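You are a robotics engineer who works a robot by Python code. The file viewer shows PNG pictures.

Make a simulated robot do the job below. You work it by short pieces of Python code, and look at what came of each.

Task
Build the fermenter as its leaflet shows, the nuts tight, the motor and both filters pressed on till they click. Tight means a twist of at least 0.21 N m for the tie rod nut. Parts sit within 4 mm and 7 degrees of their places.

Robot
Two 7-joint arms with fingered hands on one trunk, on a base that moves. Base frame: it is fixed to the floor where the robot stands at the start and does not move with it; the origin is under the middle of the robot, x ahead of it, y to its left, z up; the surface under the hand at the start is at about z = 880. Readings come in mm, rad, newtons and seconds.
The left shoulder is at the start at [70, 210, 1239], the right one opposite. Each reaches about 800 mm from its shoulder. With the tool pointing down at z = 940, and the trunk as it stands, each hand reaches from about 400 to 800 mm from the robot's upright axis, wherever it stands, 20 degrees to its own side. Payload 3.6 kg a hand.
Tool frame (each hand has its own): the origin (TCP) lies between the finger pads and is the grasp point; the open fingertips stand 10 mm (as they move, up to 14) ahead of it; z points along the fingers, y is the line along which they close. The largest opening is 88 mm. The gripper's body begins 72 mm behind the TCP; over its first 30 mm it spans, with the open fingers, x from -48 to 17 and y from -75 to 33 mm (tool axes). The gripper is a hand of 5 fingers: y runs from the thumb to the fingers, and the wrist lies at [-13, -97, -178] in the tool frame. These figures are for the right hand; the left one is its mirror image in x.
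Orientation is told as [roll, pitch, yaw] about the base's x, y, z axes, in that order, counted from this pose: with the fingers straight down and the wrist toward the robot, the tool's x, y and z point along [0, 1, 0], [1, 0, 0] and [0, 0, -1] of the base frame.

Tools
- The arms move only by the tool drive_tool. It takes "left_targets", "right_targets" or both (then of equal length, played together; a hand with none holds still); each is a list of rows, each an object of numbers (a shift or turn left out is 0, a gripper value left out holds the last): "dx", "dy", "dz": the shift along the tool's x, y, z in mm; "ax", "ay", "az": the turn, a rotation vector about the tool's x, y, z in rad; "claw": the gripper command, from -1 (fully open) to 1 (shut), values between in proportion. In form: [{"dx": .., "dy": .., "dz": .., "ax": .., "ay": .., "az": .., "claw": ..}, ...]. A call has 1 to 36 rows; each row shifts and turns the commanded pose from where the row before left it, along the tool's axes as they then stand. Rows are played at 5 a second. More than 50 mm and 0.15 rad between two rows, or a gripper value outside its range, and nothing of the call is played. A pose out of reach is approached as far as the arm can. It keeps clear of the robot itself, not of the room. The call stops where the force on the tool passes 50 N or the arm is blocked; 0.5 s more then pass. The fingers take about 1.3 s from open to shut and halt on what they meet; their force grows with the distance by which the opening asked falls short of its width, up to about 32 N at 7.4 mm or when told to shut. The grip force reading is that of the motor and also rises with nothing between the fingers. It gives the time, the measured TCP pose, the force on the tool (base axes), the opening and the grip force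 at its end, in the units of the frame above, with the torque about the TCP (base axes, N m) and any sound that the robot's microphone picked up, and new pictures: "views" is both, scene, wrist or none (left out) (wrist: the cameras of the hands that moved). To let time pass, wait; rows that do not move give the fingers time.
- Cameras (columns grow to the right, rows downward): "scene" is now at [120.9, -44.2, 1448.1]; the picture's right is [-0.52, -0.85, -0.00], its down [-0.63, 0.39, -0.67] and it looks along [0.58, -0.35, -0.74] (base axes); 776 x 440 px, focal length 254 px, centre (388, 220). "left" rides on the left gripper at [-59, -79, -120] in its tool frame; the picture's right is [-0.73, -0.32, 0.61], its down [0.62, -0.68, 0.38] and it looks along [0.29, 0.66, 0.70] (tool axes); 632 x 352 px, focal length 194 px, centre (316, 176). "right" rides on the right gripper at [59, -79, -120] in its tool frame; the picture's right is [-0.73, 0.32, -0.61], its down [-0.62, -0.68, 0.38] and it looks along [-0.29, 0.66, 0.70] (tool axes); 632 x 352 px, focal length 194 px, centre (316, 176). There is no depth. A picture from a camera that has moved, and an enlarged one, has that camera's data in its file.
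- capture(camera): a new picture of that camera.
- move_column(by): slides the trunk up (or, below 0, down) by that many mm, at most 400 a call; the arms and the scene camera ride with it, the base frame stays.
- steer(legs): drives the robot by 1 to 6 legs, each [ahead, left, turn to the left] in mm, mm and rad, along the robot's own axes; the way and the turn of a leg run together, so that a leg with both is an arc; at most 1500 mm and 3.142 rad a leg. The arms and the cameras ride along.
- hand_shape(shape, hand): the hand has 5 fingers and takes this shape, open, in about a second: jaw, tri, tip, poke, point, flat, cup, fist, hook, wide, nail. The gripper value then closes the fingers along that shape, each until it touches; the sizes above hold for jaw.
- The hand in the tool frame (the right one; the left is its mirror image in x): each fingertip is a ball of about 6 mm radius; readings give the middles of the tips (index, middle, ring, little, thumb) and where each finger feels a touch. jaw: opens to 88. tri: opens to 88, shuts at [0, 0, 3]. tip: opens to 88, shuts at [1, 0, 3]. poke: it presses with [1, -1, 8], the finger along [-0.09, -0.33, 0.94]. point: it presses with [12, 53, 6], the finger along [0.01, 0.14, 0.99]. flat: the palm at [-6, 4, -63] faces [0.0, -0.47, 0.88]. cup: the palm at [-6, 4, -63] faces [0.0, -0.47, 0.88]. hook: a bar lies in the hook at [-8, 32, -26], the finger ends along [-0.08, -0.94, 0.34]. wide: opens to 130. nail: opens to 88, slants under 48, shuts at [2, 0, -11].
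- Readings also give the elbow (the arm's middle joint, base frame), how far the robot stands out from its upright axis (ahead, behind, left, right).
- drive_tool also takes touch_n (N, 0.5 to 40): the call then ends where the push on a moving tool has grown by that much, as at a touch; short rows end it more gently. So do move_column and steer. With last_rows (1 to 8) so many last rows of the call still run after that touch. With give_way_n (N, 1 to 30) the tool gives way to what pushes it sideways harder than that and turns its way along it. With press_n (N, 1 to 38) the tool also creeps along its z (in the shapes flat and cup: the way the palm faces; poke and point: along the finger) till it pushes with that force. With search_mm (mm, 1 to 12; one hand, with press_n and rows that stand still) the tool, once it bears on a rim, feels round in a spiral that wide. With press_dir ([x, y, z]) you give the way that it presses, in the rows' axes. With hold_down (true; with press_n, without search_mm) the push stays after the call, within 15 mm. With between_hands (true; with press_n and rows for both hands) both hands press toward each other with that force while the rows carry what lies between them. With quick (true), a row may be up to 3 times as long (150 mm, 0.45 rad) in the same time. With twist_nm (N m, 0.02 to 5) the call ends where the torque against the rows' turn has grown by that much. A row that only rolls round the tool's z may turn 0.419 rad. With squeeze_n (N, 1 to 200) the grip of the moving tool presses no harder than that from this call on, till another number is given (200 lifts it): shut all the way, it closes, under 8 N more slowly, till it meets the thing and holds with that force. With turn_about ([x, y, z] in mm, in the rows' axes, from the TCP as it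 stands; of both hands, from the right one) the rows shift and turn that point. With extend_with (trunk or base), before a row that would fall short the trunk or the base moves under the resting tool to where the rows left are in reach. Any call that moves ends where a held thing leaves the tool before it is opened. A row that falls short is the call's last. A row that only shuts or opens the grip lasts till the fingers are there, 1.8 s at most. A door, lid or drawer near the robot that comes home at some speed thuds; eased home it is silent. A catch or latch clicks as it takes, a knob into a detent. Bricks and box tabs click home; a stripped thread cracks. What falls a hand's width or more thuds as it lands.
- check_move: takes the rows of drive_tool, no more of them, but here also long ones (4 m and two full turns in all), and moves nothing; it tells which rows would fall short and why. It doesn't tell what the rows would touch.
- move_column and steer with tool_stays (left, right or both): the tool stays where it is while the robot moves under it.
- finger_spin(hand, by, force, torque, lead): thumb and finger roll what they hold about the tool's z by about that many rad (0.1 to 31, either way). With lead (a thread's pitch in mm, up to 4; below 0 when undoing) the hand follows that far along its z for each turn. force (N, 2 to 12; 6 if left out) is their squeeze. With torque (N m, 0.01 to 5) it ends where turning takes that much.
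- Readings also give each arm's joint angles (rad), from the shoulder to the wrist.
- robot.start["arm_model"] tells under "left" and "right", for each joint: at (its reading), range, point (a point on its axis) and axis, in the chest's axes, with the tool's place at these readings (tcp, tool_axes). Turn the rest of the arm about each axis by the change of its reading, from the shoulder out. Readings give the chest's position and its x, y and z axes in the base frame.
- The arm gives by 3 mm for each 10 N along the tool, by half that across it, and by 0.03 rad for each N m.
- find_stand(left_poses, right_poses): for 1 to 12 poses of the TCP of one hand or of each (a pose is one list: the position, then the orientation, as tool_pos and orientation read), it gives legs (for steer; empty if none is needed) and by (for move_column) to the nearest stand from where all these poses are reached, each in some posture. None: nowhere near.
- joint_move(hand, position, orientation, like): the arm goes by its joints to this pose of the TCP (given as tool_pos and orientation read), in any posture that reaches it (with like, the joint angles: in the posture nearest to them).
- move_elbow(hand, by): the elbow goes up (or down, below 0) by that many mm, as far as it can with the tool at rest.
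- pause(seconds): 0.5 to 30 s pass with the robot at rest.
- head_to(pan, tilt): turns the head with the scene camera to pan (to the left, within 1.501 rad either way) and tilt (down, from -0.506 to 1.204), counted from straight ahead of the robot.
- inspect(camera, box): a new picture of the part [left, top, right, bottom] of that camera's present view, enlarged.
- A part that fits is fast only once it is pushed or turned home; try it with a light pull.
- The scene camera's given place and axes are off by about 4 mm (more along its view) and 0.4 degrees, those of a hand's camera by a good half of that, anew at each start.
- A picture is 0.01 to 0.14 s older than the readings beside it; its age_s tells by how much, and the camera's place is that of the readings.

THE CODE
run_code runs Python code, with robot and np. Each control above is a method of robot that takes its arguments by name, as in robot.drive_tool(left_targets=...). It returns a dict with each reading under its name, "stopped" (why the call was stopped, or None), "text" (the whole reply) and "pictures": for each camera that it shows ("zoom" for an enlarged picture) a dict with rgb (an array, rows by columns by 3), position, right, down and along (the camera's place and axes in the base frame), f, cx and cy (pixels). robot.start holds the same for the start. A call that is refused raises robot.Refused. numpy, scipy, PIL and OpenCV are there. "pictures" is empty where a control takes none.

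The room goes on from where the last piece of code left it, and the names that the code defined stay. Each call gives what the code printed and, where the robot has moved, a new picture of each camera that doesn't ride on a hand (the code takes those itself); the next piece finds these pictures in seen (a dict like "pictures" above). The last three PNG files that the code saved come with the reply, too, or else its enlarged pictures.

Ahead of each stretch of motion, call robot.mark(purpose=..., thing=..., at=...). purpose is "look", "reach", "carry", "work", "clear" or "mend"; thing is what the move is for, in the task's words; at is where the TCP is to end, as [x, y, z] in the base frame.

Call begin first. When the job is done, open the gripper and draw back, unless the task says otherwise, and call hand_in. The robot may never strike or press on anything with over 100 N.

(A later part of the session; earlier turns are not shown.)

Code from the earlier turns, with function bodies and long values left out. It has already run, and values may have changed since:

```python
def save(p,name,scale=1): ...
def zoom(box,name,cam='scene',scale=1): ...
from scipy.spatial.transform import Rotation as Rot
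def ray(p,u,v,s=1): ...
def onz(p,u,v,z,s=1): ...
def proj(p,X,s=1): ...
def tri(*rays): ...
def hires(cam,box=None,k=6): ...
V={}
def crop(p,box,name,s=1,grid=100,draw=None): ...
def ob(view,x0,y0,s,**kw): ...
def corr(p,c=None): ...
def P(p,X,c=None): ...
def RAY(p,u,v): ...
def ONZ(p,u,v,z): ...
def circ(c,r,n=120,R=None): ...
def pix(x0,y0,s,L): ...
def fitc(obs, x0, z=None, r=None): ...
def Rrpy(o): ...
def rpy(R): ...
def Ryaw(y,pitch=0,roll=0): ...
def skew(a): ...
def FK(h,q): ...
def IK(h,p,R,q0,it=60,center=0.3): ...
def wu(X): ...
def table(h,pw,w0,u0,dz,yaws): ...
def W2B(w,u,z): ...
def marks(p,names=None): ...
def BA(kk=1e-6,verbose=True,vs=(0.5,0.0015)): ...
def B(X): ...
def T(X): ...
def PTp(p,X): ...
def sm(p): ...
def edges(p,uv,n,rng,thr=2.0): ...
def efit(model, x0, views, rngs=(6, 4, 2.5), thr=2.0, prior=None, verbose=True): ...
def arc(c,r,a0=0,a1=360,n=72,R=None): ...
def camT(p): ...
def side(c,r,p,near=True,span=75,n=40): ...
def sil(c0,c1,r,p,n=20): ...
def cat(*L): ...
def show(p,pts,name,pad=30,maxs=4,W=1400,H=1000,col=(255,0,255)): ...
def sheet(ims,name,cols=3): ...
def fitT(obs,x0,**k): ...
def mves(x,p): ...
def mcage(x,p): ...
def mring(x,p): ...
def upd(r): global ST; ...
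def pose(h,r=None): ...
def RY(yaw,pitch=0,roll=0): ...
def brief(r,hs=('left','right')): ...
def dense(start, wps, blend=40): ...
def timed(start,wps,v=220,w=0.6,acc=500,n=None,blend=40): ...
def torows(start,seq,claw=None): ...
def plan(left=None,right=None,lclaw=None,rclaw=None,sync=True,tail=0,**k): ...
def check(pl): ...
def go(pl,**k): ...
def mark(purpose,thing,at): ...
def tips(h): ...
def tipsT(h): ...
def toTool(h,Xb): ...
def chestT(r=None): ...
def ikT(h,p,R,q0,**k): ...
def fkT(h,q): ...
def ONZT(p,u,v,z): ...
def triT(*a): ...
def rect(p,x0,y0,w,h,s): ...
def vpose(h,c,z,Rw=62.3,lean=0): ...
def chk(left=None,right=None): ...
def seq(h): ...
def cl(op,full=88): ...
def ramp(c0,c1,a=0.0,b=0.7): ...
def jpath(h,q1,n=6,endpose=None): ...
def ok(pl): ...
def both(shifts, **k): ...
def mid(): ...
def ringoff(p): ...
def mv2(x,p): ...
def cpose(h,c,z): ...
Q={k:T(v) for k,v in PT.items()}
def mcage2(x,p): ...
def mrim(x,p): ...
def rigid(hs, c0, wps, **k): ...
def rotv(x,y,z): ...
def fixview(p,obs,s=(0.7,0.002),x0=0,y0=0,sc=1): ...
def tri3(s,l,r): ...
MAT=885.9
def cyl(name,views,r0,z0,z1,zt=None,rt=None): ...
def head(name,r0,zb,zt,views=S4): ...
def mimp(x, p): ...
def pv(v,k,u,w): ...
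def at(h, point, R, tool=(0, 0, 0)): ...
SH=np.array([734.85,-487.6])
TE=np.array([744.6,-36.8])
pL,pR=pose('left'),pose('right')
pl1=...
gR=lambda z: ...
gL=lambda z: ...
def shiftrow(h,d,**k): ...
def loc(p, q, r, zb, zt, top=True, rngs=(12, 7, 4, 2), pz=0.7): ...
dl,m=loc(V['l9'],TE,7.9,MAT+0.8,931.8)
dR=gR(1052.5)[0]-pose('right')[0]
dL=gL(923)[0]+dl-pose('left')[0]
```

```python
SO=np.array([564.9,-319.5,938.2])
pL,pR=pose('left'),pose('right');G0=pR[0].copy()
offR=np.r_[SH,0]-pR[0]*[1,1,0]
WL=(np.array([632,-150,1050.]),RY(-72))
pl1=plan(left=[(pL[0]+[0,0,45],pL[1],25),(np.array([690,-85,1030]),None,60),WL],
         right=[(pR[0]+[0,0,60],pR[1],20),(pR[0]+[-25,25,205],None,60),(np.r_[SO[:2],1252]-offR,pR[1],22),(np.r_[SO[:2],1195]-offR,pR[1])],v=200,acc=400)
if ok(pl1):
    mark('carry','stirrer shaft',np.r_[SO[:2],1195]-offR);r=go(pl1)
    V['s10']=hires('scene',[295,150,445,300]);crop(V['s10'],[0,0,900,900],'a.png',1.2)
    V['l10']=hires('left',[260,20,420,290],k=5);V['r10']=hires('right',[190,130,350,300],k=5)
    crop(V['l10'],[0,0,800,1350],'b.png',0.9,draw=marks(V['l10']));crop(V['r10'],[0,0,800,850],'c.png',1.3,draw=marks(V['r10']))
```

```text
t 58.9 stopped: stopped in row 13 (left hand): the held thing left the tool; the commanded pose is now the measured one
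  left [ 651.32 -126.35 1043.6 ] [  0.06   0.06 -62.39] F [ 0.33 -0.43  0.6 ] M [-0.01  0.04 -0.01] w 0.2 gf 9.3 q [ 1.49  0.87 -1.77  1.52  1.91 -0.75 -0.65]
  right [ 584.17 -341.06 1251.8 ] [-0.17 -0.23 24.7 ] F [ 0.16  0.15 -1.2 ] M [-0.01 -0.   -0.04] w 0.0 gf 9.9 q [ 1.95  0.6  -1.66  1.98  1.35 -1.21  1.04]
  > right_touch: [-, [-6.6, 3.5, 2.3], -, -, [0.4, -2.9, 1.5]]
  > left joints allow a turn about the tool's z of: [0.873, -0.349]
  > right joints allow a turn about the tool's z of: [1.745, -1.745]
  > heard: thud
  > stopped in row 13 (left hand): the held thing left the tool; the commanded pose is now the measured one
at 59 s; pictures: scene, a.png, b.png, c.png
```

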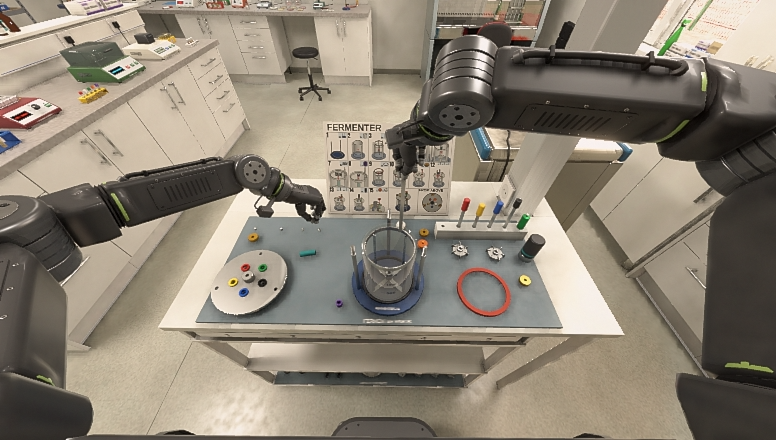

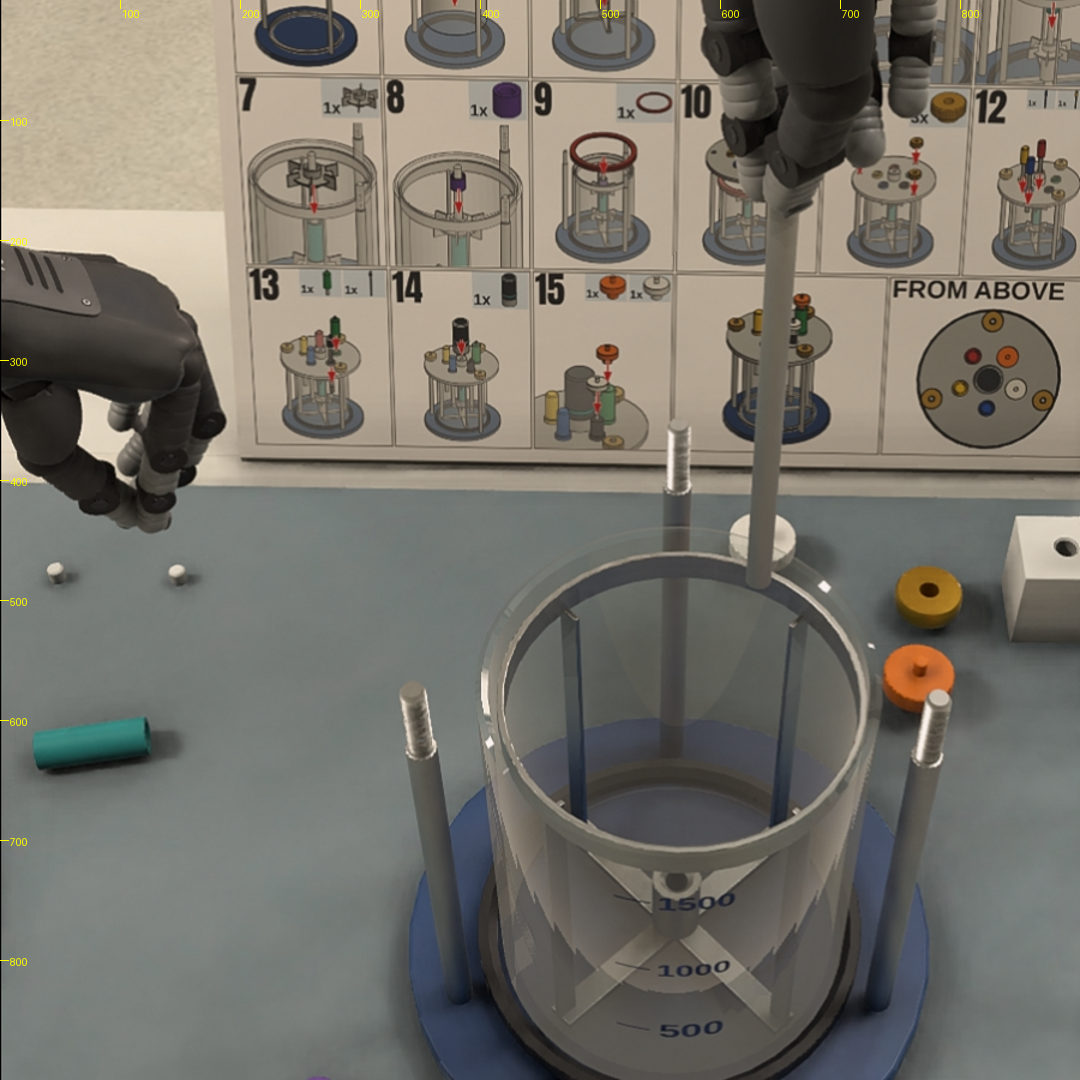

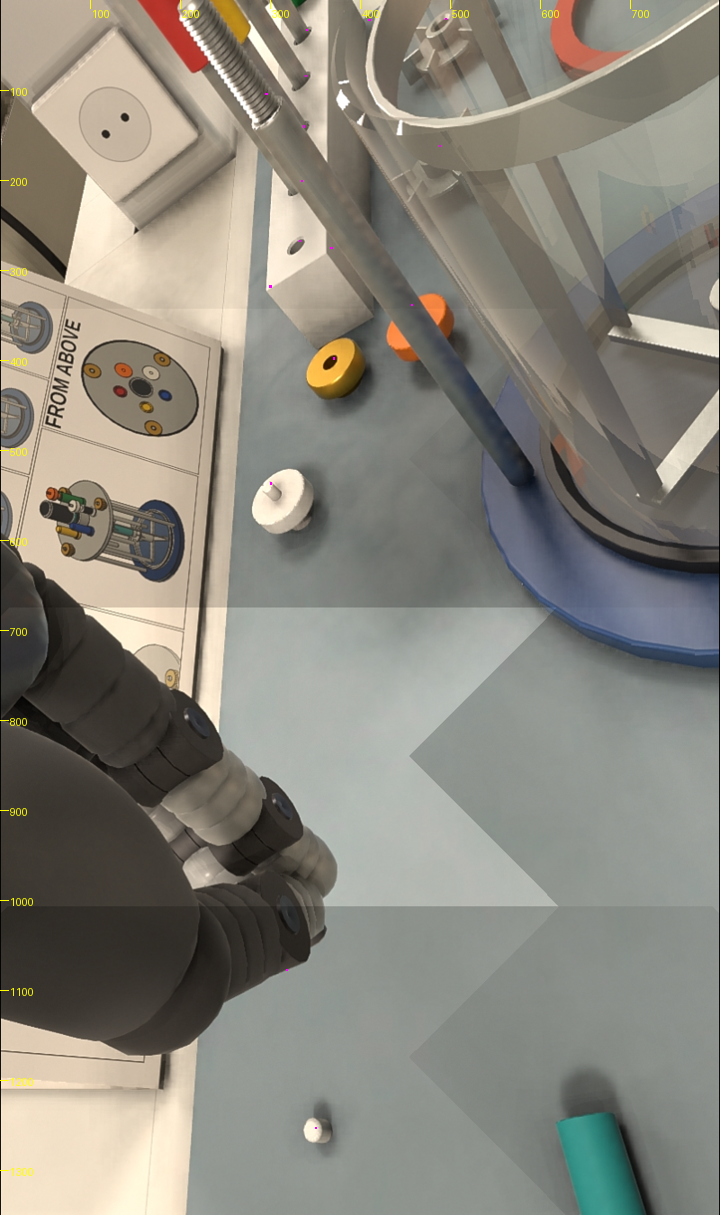

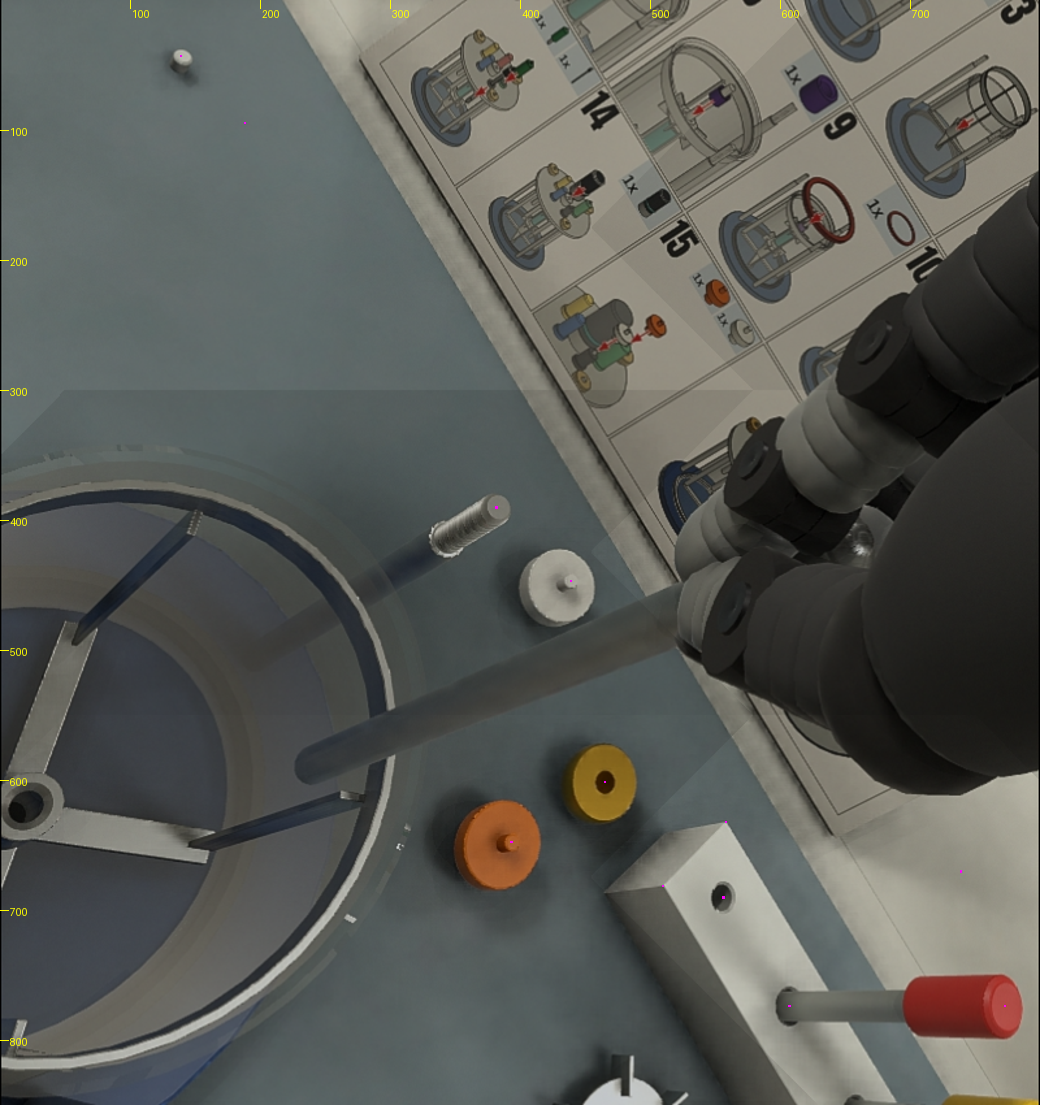

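```python
fixview('s10',dict(rodA=(412,691),rodB=(679,427),rodC=(939,699),nutM=(929,590),pin3=(177,571),rkS=(1066,547)),sc=1.2)
fixview('r10',dict(rodB=(496,507),white=(571,581),nutM=(605,782),orange=(511,843),rkS=(723,897),pin3=(182,57)),sc=1.3)
p=hires('scene',[270,220,400,293]);crop(p,[100,100,400,300],'b.png',3)
print(ONZT(V['s10'],38/1.2,750/1.2,MAT+7.9),ONZT(V['s10'],147/1.2,736/1.2,MAT+7.9))
print(ONZT(p,100+0,100,MAT))
def rod(x,p,r=4,L=130):
    # x: foot w,u,z, upper w,u (L above)
    a=np.array(x[:3]);b=np.array([x[3],x[4],x[2]+L]);d=(b-a)/np.linalg.norm(b-a)
    return sil(a+d*4,b,r,p,25)
a0,e=triT(('s10',760/1.2,580/1.2),('r10',308/1.3,768/1.3));print(a0,e)
xs=efit(rod,[*a0,*(pose('right')[0][:2]+[1,-3])],['s10','r10'],rngs=(10,6,3,2),prior=[10,10,.01,10,10])
print('top',triT(('r10',862/1.3,548/1.3),('s10',785/1.2,120/1.2)),pose('right')[0])
print('socket',triT(('s10',677/1.2,877/1.2),('r10',31/1.3,804/1.3)))
sheet([show(V[v],rod(xs,V[v])[0],None,W=760,H=700) for v in ['s10','r10']],'a.png',2)
```

```text
fix scene before 2.4 after 0.9 [0.31 0.14 0.36] [-0.01 -0.01  0.  ]
fix right before 0.7 after 0.8 [-0.12 -0.22  0.19] [ 0.01 -0.01  0.02]
[646.8  -52.18 893.8 ] [654.73 -96.17 893.8 ]
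[717.8   10.63 885.9 ]
[ 580.8  -343.09 1092.71] [0.32 0.32]
  n 98 inl 0.99 med 0.28 [ 583.83 -343.21 1092.71  587.05 -343.15]
top (array([ 586.25, -342.65, 1264.42]), array([1.26, 1.26])) [ 584.17 -341.06 1251.8 ]
socket (array([ 564.82, -319.66,  939.05]), array([0.02, 0.02]))
at 59 s; pictures: b.png, a.png
```

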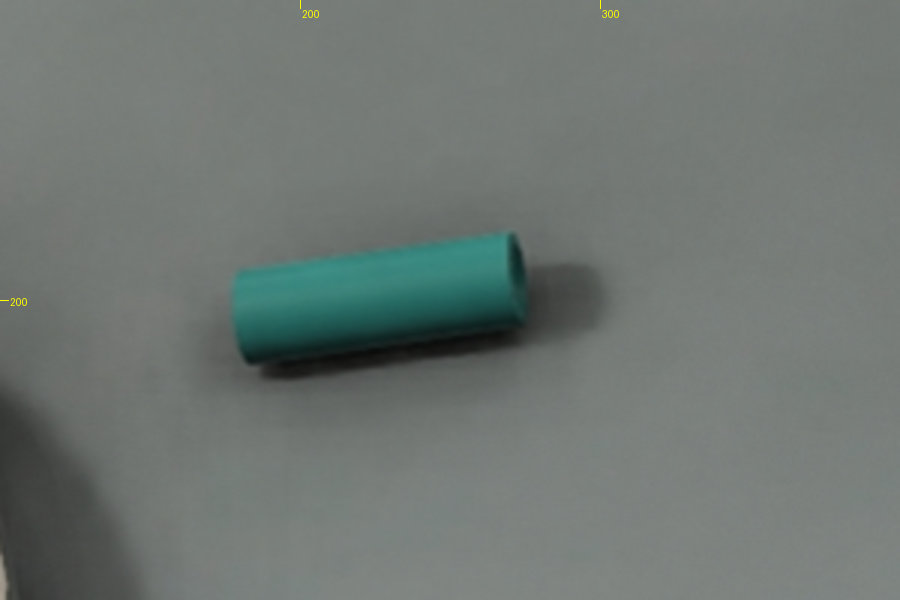

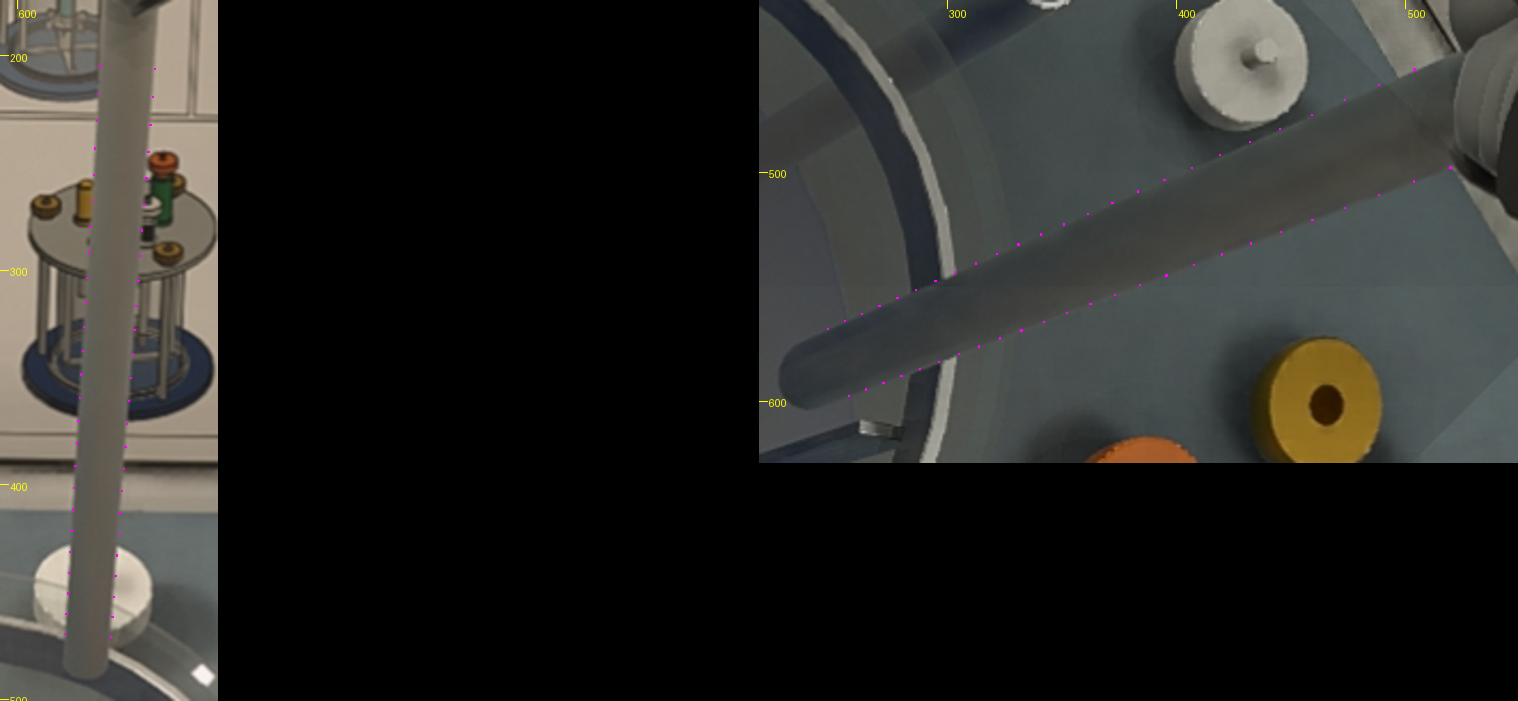

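```python
SO=np.array([564.85,-319.6,939.0])
ax=np.array([xs[3]-xs[0],xs[4]-xs[1],130.]);ax/=np.linalg.norm(ax)
def align(ax): 
    v=np.cross(ax,[0,0,1.]);return Rot.from_rotvec(v/max(np.linalg.norm(v),1e-9)*np.arcsin(np.linalg.norm(v))).as_matrix()
zs=np.arange(1080,1100,.5);print(zs[np.argmin([abs(PTp(V['s10'],xs[:3]+ax*(z-xs[2])+[-3,0,0])[1]-588/1.2) for z in zs])])
foot=xs[:3]+ax*(1089-xs[2])
pl1=rigid(('right',),foot,[(SO+[0,0,105],align(ax),30),(SO+[0,0,14],None)],v=140,acc=300)
if ok(pl1):
    mark('carry','stirrer shaft',SO+[0,0,14+163]);r=go(pl1)
    V['s11']=hires('scene',[325,190,455,310])
    V['l11']=hires('left',[370,20,500,140]);V['r11']=hires('right',[190,190,320,290])
    crop(V['s11'],[200,100,600,650],'a.png',2);crop(V['l11'],[0,0,780,720],'b.png',1.4);crop(V['r11'],[0,0,780,600],'c.png',1.6)
```

```text
1089.0
t 61.0 stopped: None
  right [ 559.7  -318.11 1116.4 ] [-0.97 -1.6  24.59] F [-0.14  0.48 -1.1 ] M [ 0.   -0.01 -0.03] w 0.0 gf 10.0 q [ 1.73  0.52 -1.83  2.1   0.91 -1.14  1.36]
  > right_touch: [-, [-7.3, 2.9, 3.8], -, -, [-0.6, -2.7, 1.8]]
  > right joints allow a turn about the tool's z of: [1.92, -2.443]
at 61 s; pictures: scene, a.png, b.png, c.png
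```

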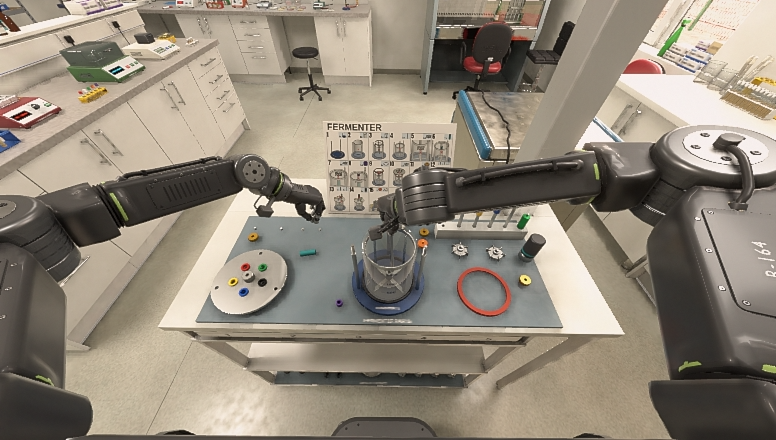

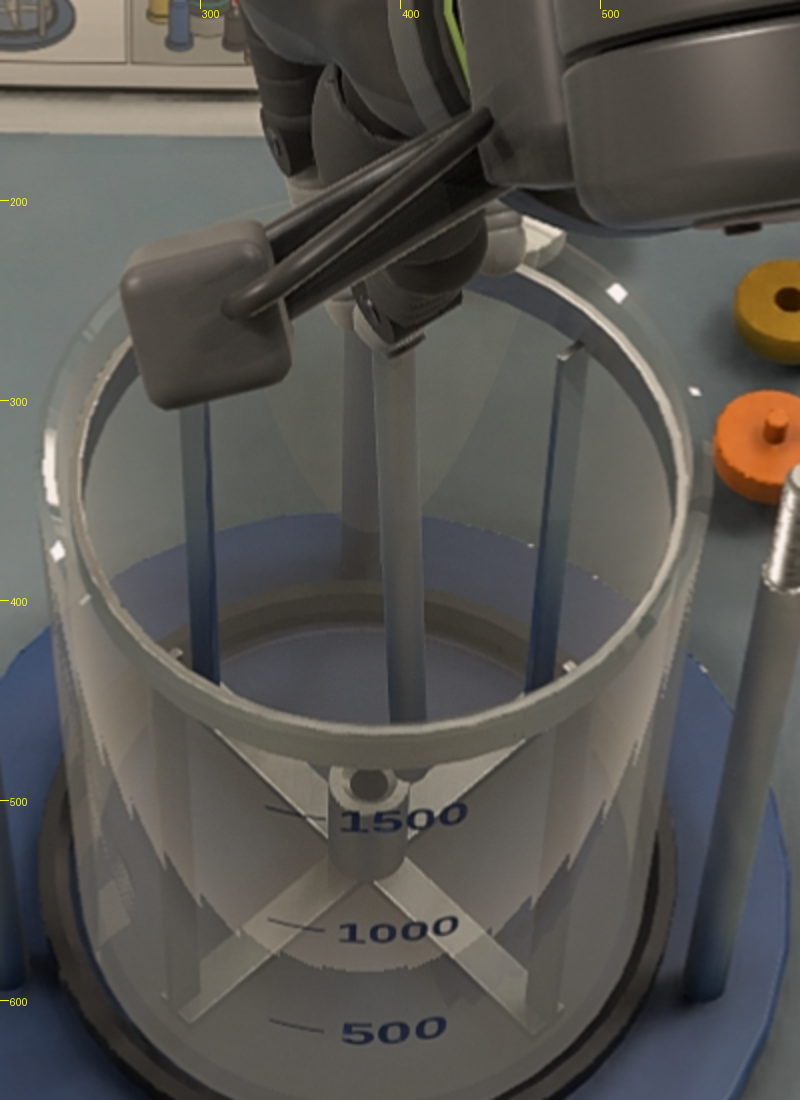

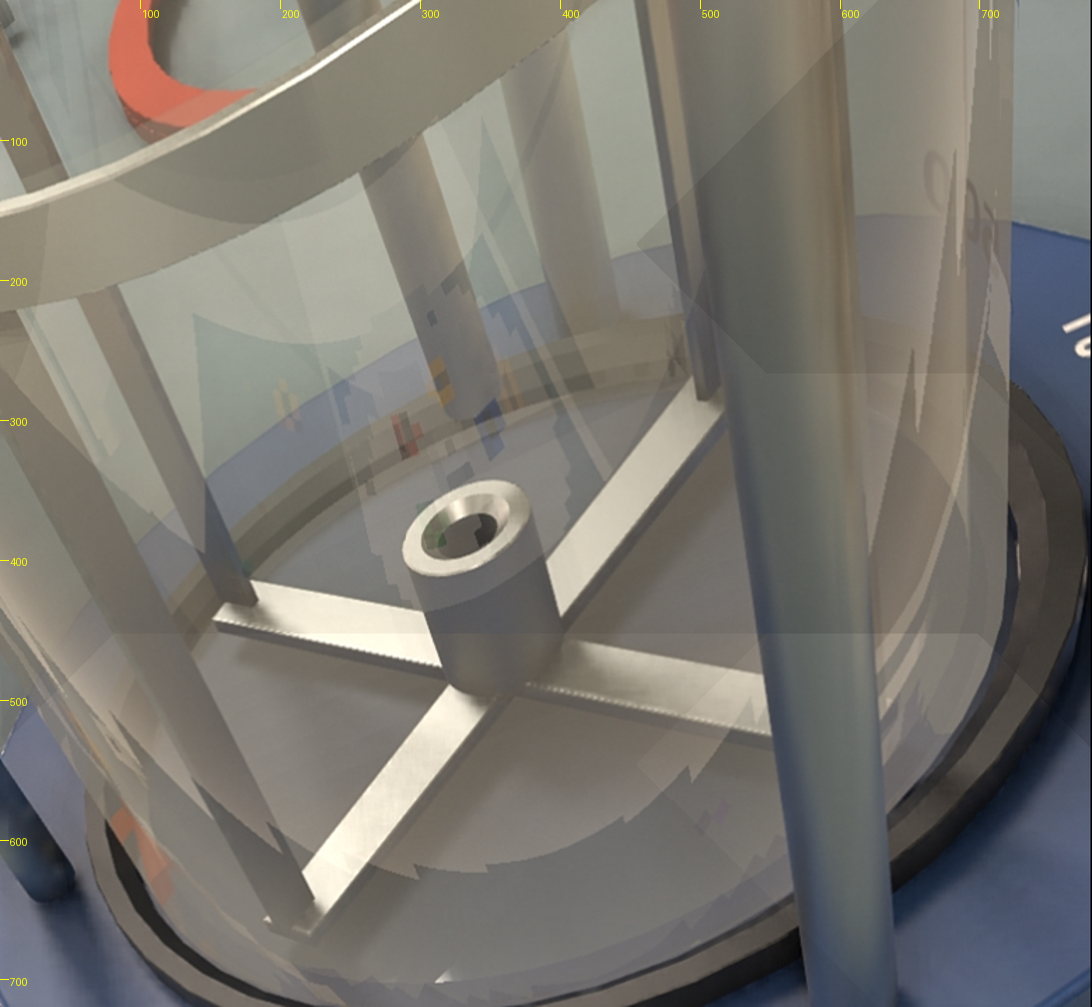

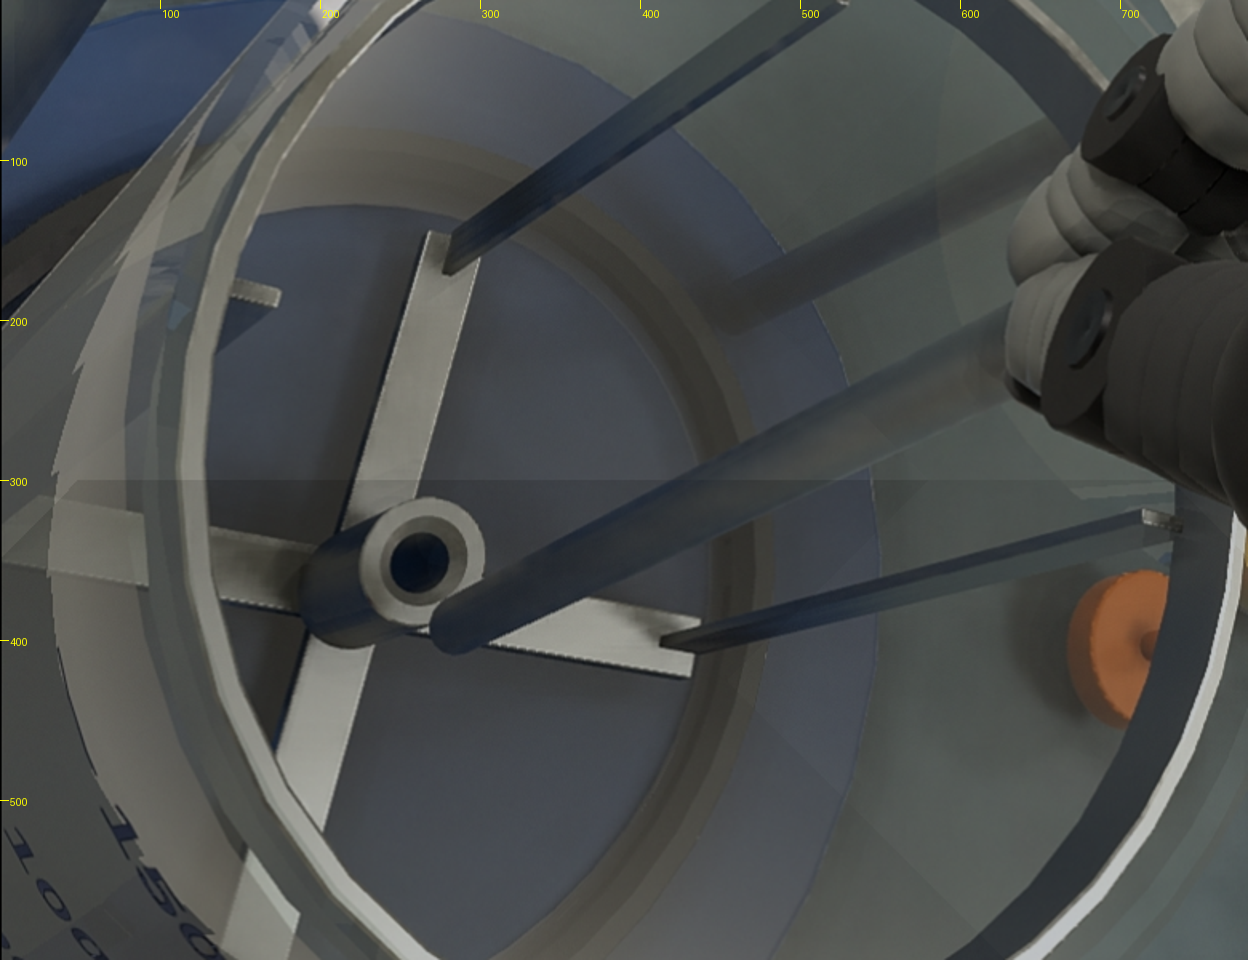

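```python
print(tips('right'))
Q['so']=SO.copy()
fixview('s11',dict(so=(369,779),nutM=(791,299),orange=(777,418)),x0=200,y0=100,sc=2)
fixview('l11',dict(so=(467,527)),sc=1.4);fixview('r11',dict(so=(423,560)),sc=1.6)
a0,e=triT(('s11',200+410/2,100+772/2),('l11',473/1.4,400/1.4),('r11',455/1.6,630/1.6));print(a0,e)
xs=efit(lambda x,p:rod(x,p,L=120),[*a0,*(pose('right')[0][:2]+[0,-5])],['s11','r11','l11'],rngs=(10,6,3,2),prior=[10,10,.01,10,10],thr=1)
sheet([show(V[v],rod(xs,V[v],L=120)[0],None,W=500,H=600) for v in ['s11','r11','l11']],'a.png',3)
```

```text
[[  4.   -0.4   2.5]
 [-10.2   4.8   2.7]
 [-22.8  -1.4   0. ]
 [-35.   -0.2 -10.3]
 [  0.4  -6.5   2.3]]
fix scene before 2.2 after 1.0 [ 0.2  -0.15 -0.01] [-0.   -0.03 -0.02]
fix left before 6.8 after 0.2 [ 0.82 -0.14 -0.02] [-0.01 -0.06  0.07]
fix right before 6.9 after 0.3 [ 0.76 -0.35  0.22] [-0.05 -0.11 -0.  ]
[ 558.73 -328.73  953.15] [0.91 0.79 0.22]
  n 105 inl 0.90 med 0.27 [ 559.24 -328.53  953.15  563.   -323.  ]
at 61 s; pictures: a.png
```

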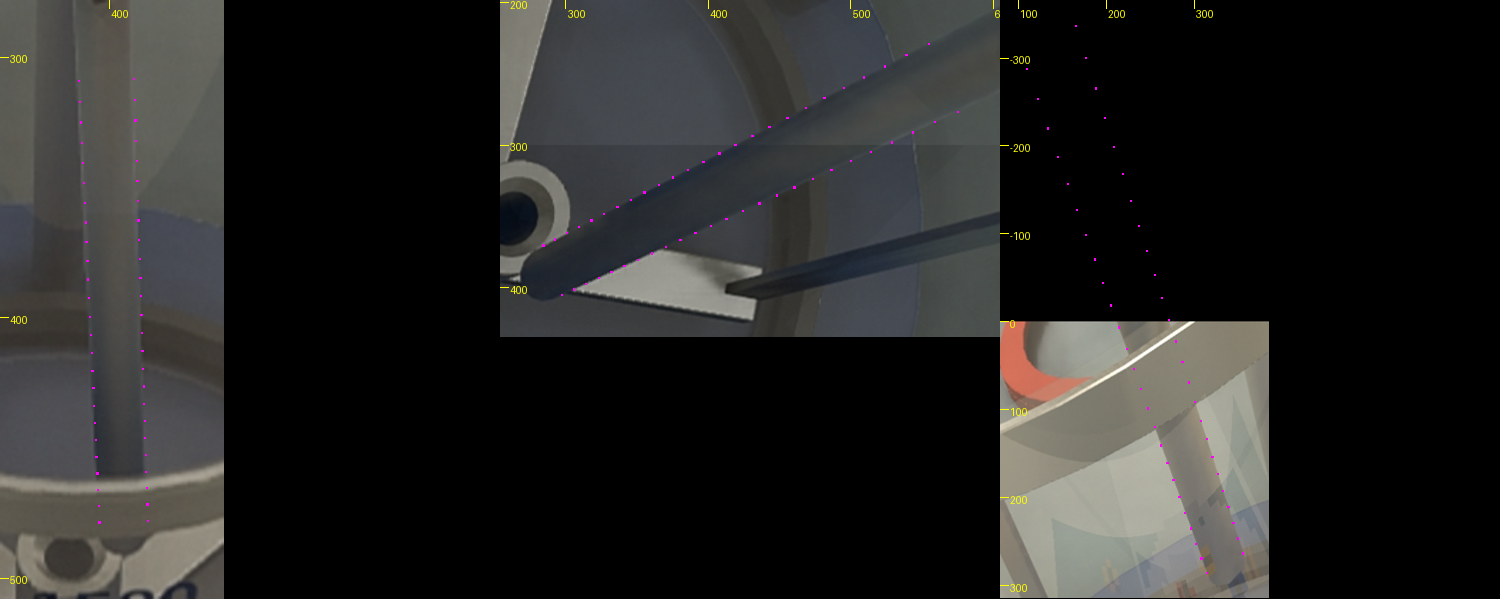

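```python
ax=np.array([xs[3]-xs[0],xs[4]-xs[1],120.]);ax/=np.linalg.norm(ax)
foot=xs[:3].copy()
pl1=rigid(('right',),foot,[(SO+[0.7,1.0,3.5],align(ax))],v=100,acc=400,w=0.2);print(len(pl1['right_targets']))
r=go(pl1,squeeze_n=7);print(tips('right'))
V['s11']=hires('scene',[325,205,454,278]);V['l11']=hires('left',[375,40,480,98]);V['r11']=hires('right',[200,205,305,263])
crop(V['s11'],[250,50,550,438],'a.png',2.5);crop(V['l11'],[100,0,500,348],'b.png',2.5);crop(V['r11'],[80,0,630,348],'c.png',2.5)
```

```text
3
t 62.1 stopped: None
  right [ 562.27 -315.09 1106.  ] [ 0.69 -4.47 24.59] F [ 0.07  0.12 -0.6 ] M [ 0.01 -0.02 -0.01] w 0.0 gf 6.7 q [ 1.68  0.54 -1.84  2.12  0.8  -1.11  1.41]
  > right_touch: [[0.4, 1.1, -11.3], [-6.8, 1.7, 2.9], -, -, [-1.5, -3.1, 2.3]]
  > right joints allow a turn about the tool's z of: [2.269, -0.698]
[[  5.   -1.4   1.7]
 [-10.    4.3   2.5]
 [-22.8  -1.4   0. ]
 [-35.   -0.2 -10.3]
 [  0.4  -6.5   2.3]]
at 62 s; pictures: scene, a.png, b.png, c.png
```

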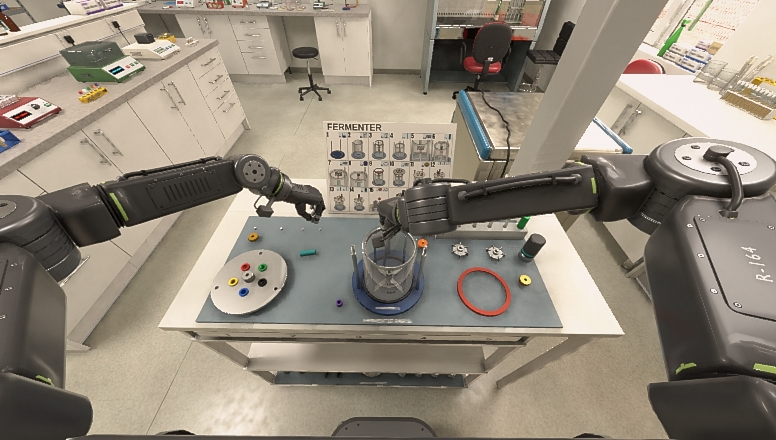

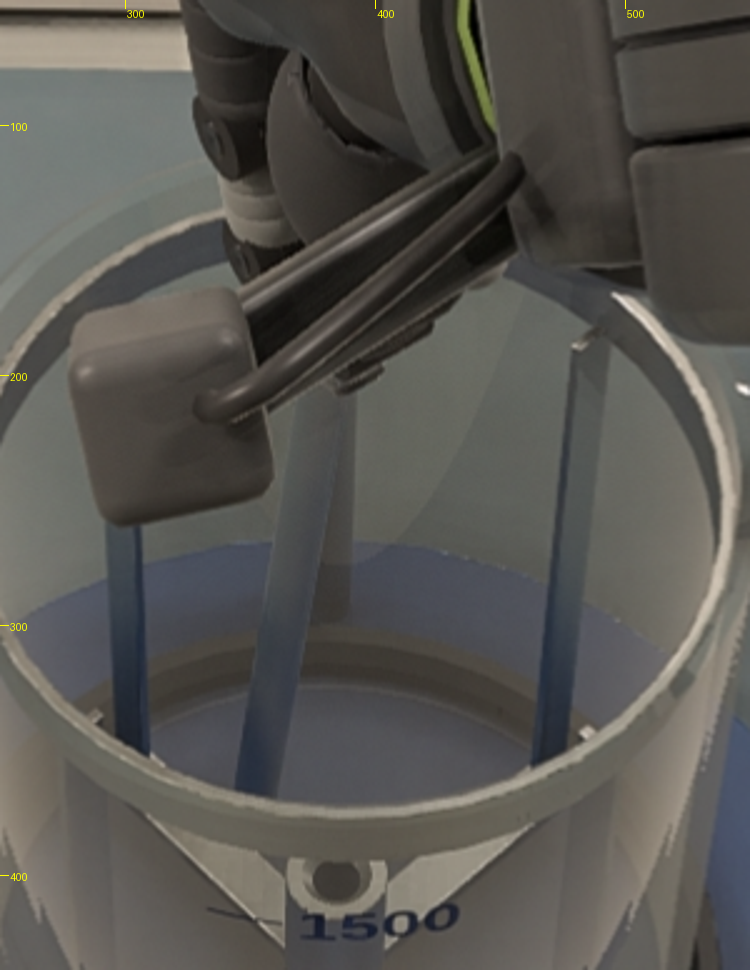

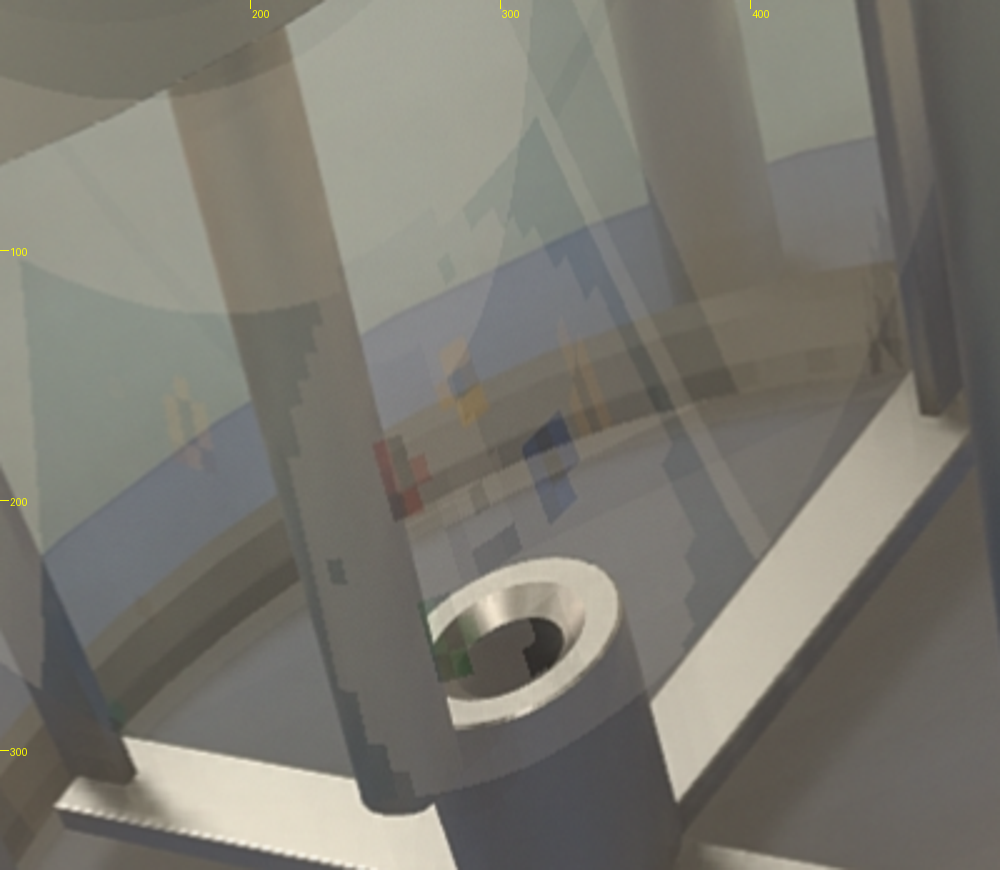

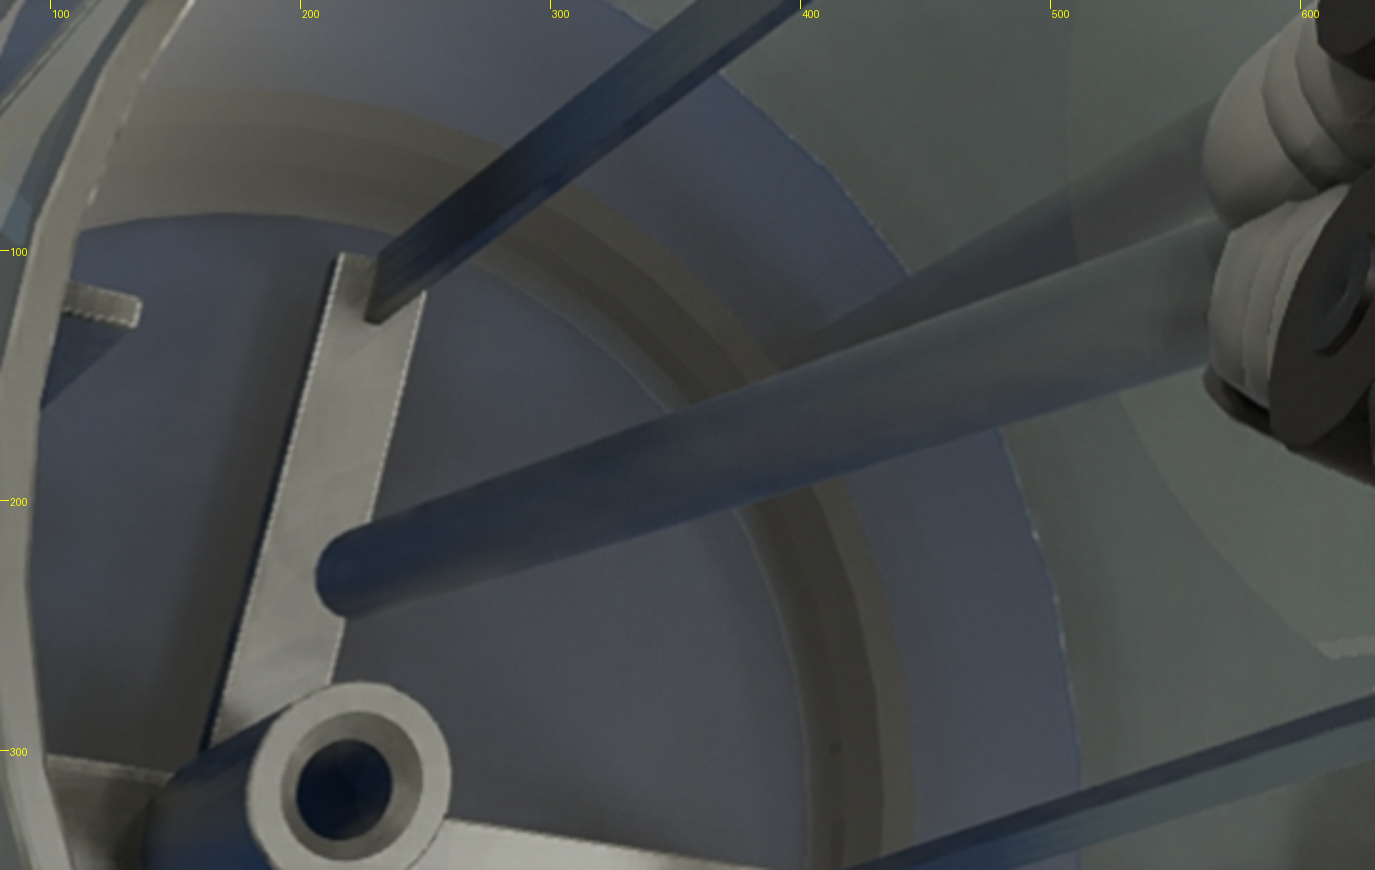

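```python
fixview('s11',dict(so=(336,876)),x0=250,y0=50,sc=2.5)
fixview('l11',dict(so=(505,642)),x0=100,sc=2.5);fixview('r11',dict(so=(350,783)),x0=80,sc=2.5)
a0,e=triT(('l11',100+402/2.5,780/2.5),('r11',80+355/2.5,573/2.5));print(a0,e)
xs=efit(lambda x,p:rod(x,p,L=120),[*a0,*(pose('right')[0][:2]+[6,1])],['s11','r11','l11'],rngs=(14,8,4,2),prior=[10,10,.01,10,10],thr=1)
sheet([show(V[v],rod(xs,V[v],L=120)[0],None,W=500,H=600) for v in ['s11','r11','l11']],'a.png',3)
```

```text
fix scene before 3.3 after 0.2 [ 0.18 -0.12  0.12] [-0.04 -0.08 -0.01]
fix left before 5.5 after 0.2 [ 0.64 -0.1  -0.03] [-0.01 -0.06  0.06]
fix right before 6.5 after 0.2 [0.9  0.07 0.18] [ 0.01 -0.11  0.02]
[ 574.09 -304.58  942.86] [0.89 0.89]
  n 126 inl 0.98 med 0.25 [ 574.21 -304.65  942.86  567.44 -314.66]
at 62 s; pictures: a.png
```

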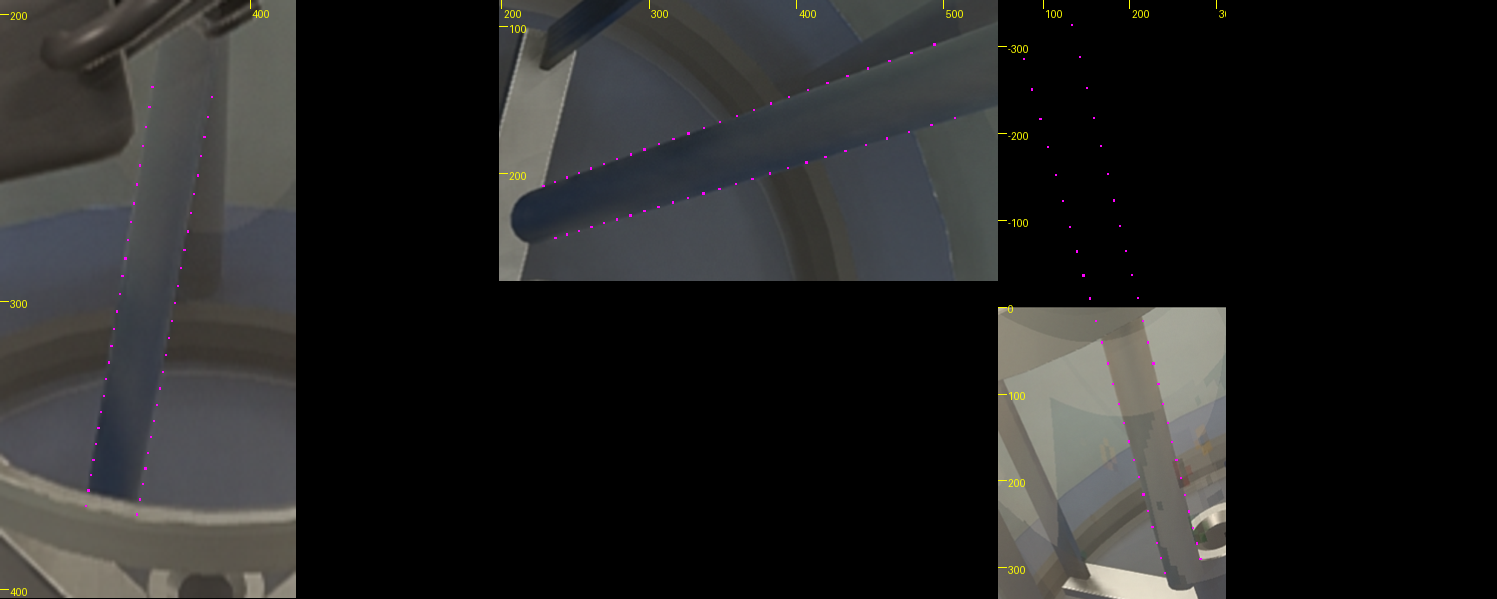

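```python
foot=xs[:3].copy()
pl1=rigid(('right',),foot,[(SO+[0,0,4.5],None)],v=40,acc=100);print(len(pl1['right_targets']))
r=go(pl1);print(tips('right'))
def lookS():
    V['s11']=hires('scene',[325,205,454,278]);V['l11']=hires('left',[375,40,480,98]);V['r11']=hires('right',[195,212,300,270])
    sheet([crop(V['l11'],[100,0,500,348],None,1.9),crop(V['r11'],[80,0,480,348],None,1.9),crop(V['s11'],[200,90,600,438],None,1.9)],'a.png',2)
lookS()
```

```text
5
t 63.3 stopped: None
  right [ 553.43 -330.   1106.  ] [ 0.69 -4.58 24.59] F [-0.22  0.04 -1.2 ] M [0.02 0.01 0.03] w 0.0 gf 6.8 q [ 1.68  0.6  -1.84  2.18  0.79 -1.11  1.41]
  > right_touch: [[0.3, 1.6, -11.3], [-7.3, 1.8, 2.9], -, -, [-0.9, -3.4, 1.9]]
  > right joints allow a turn about the tool's z of: [2.443, -0.698]
[[  5.7  -1.7   1.9]
 [-10.    4.3   2.5]
 [-22.8  -1.4   0. ]
 [-35.   -0.2 -10.3]
 [  0.4  -6.5   2.3]]
at 63 s; pictures: scene, a.png
```

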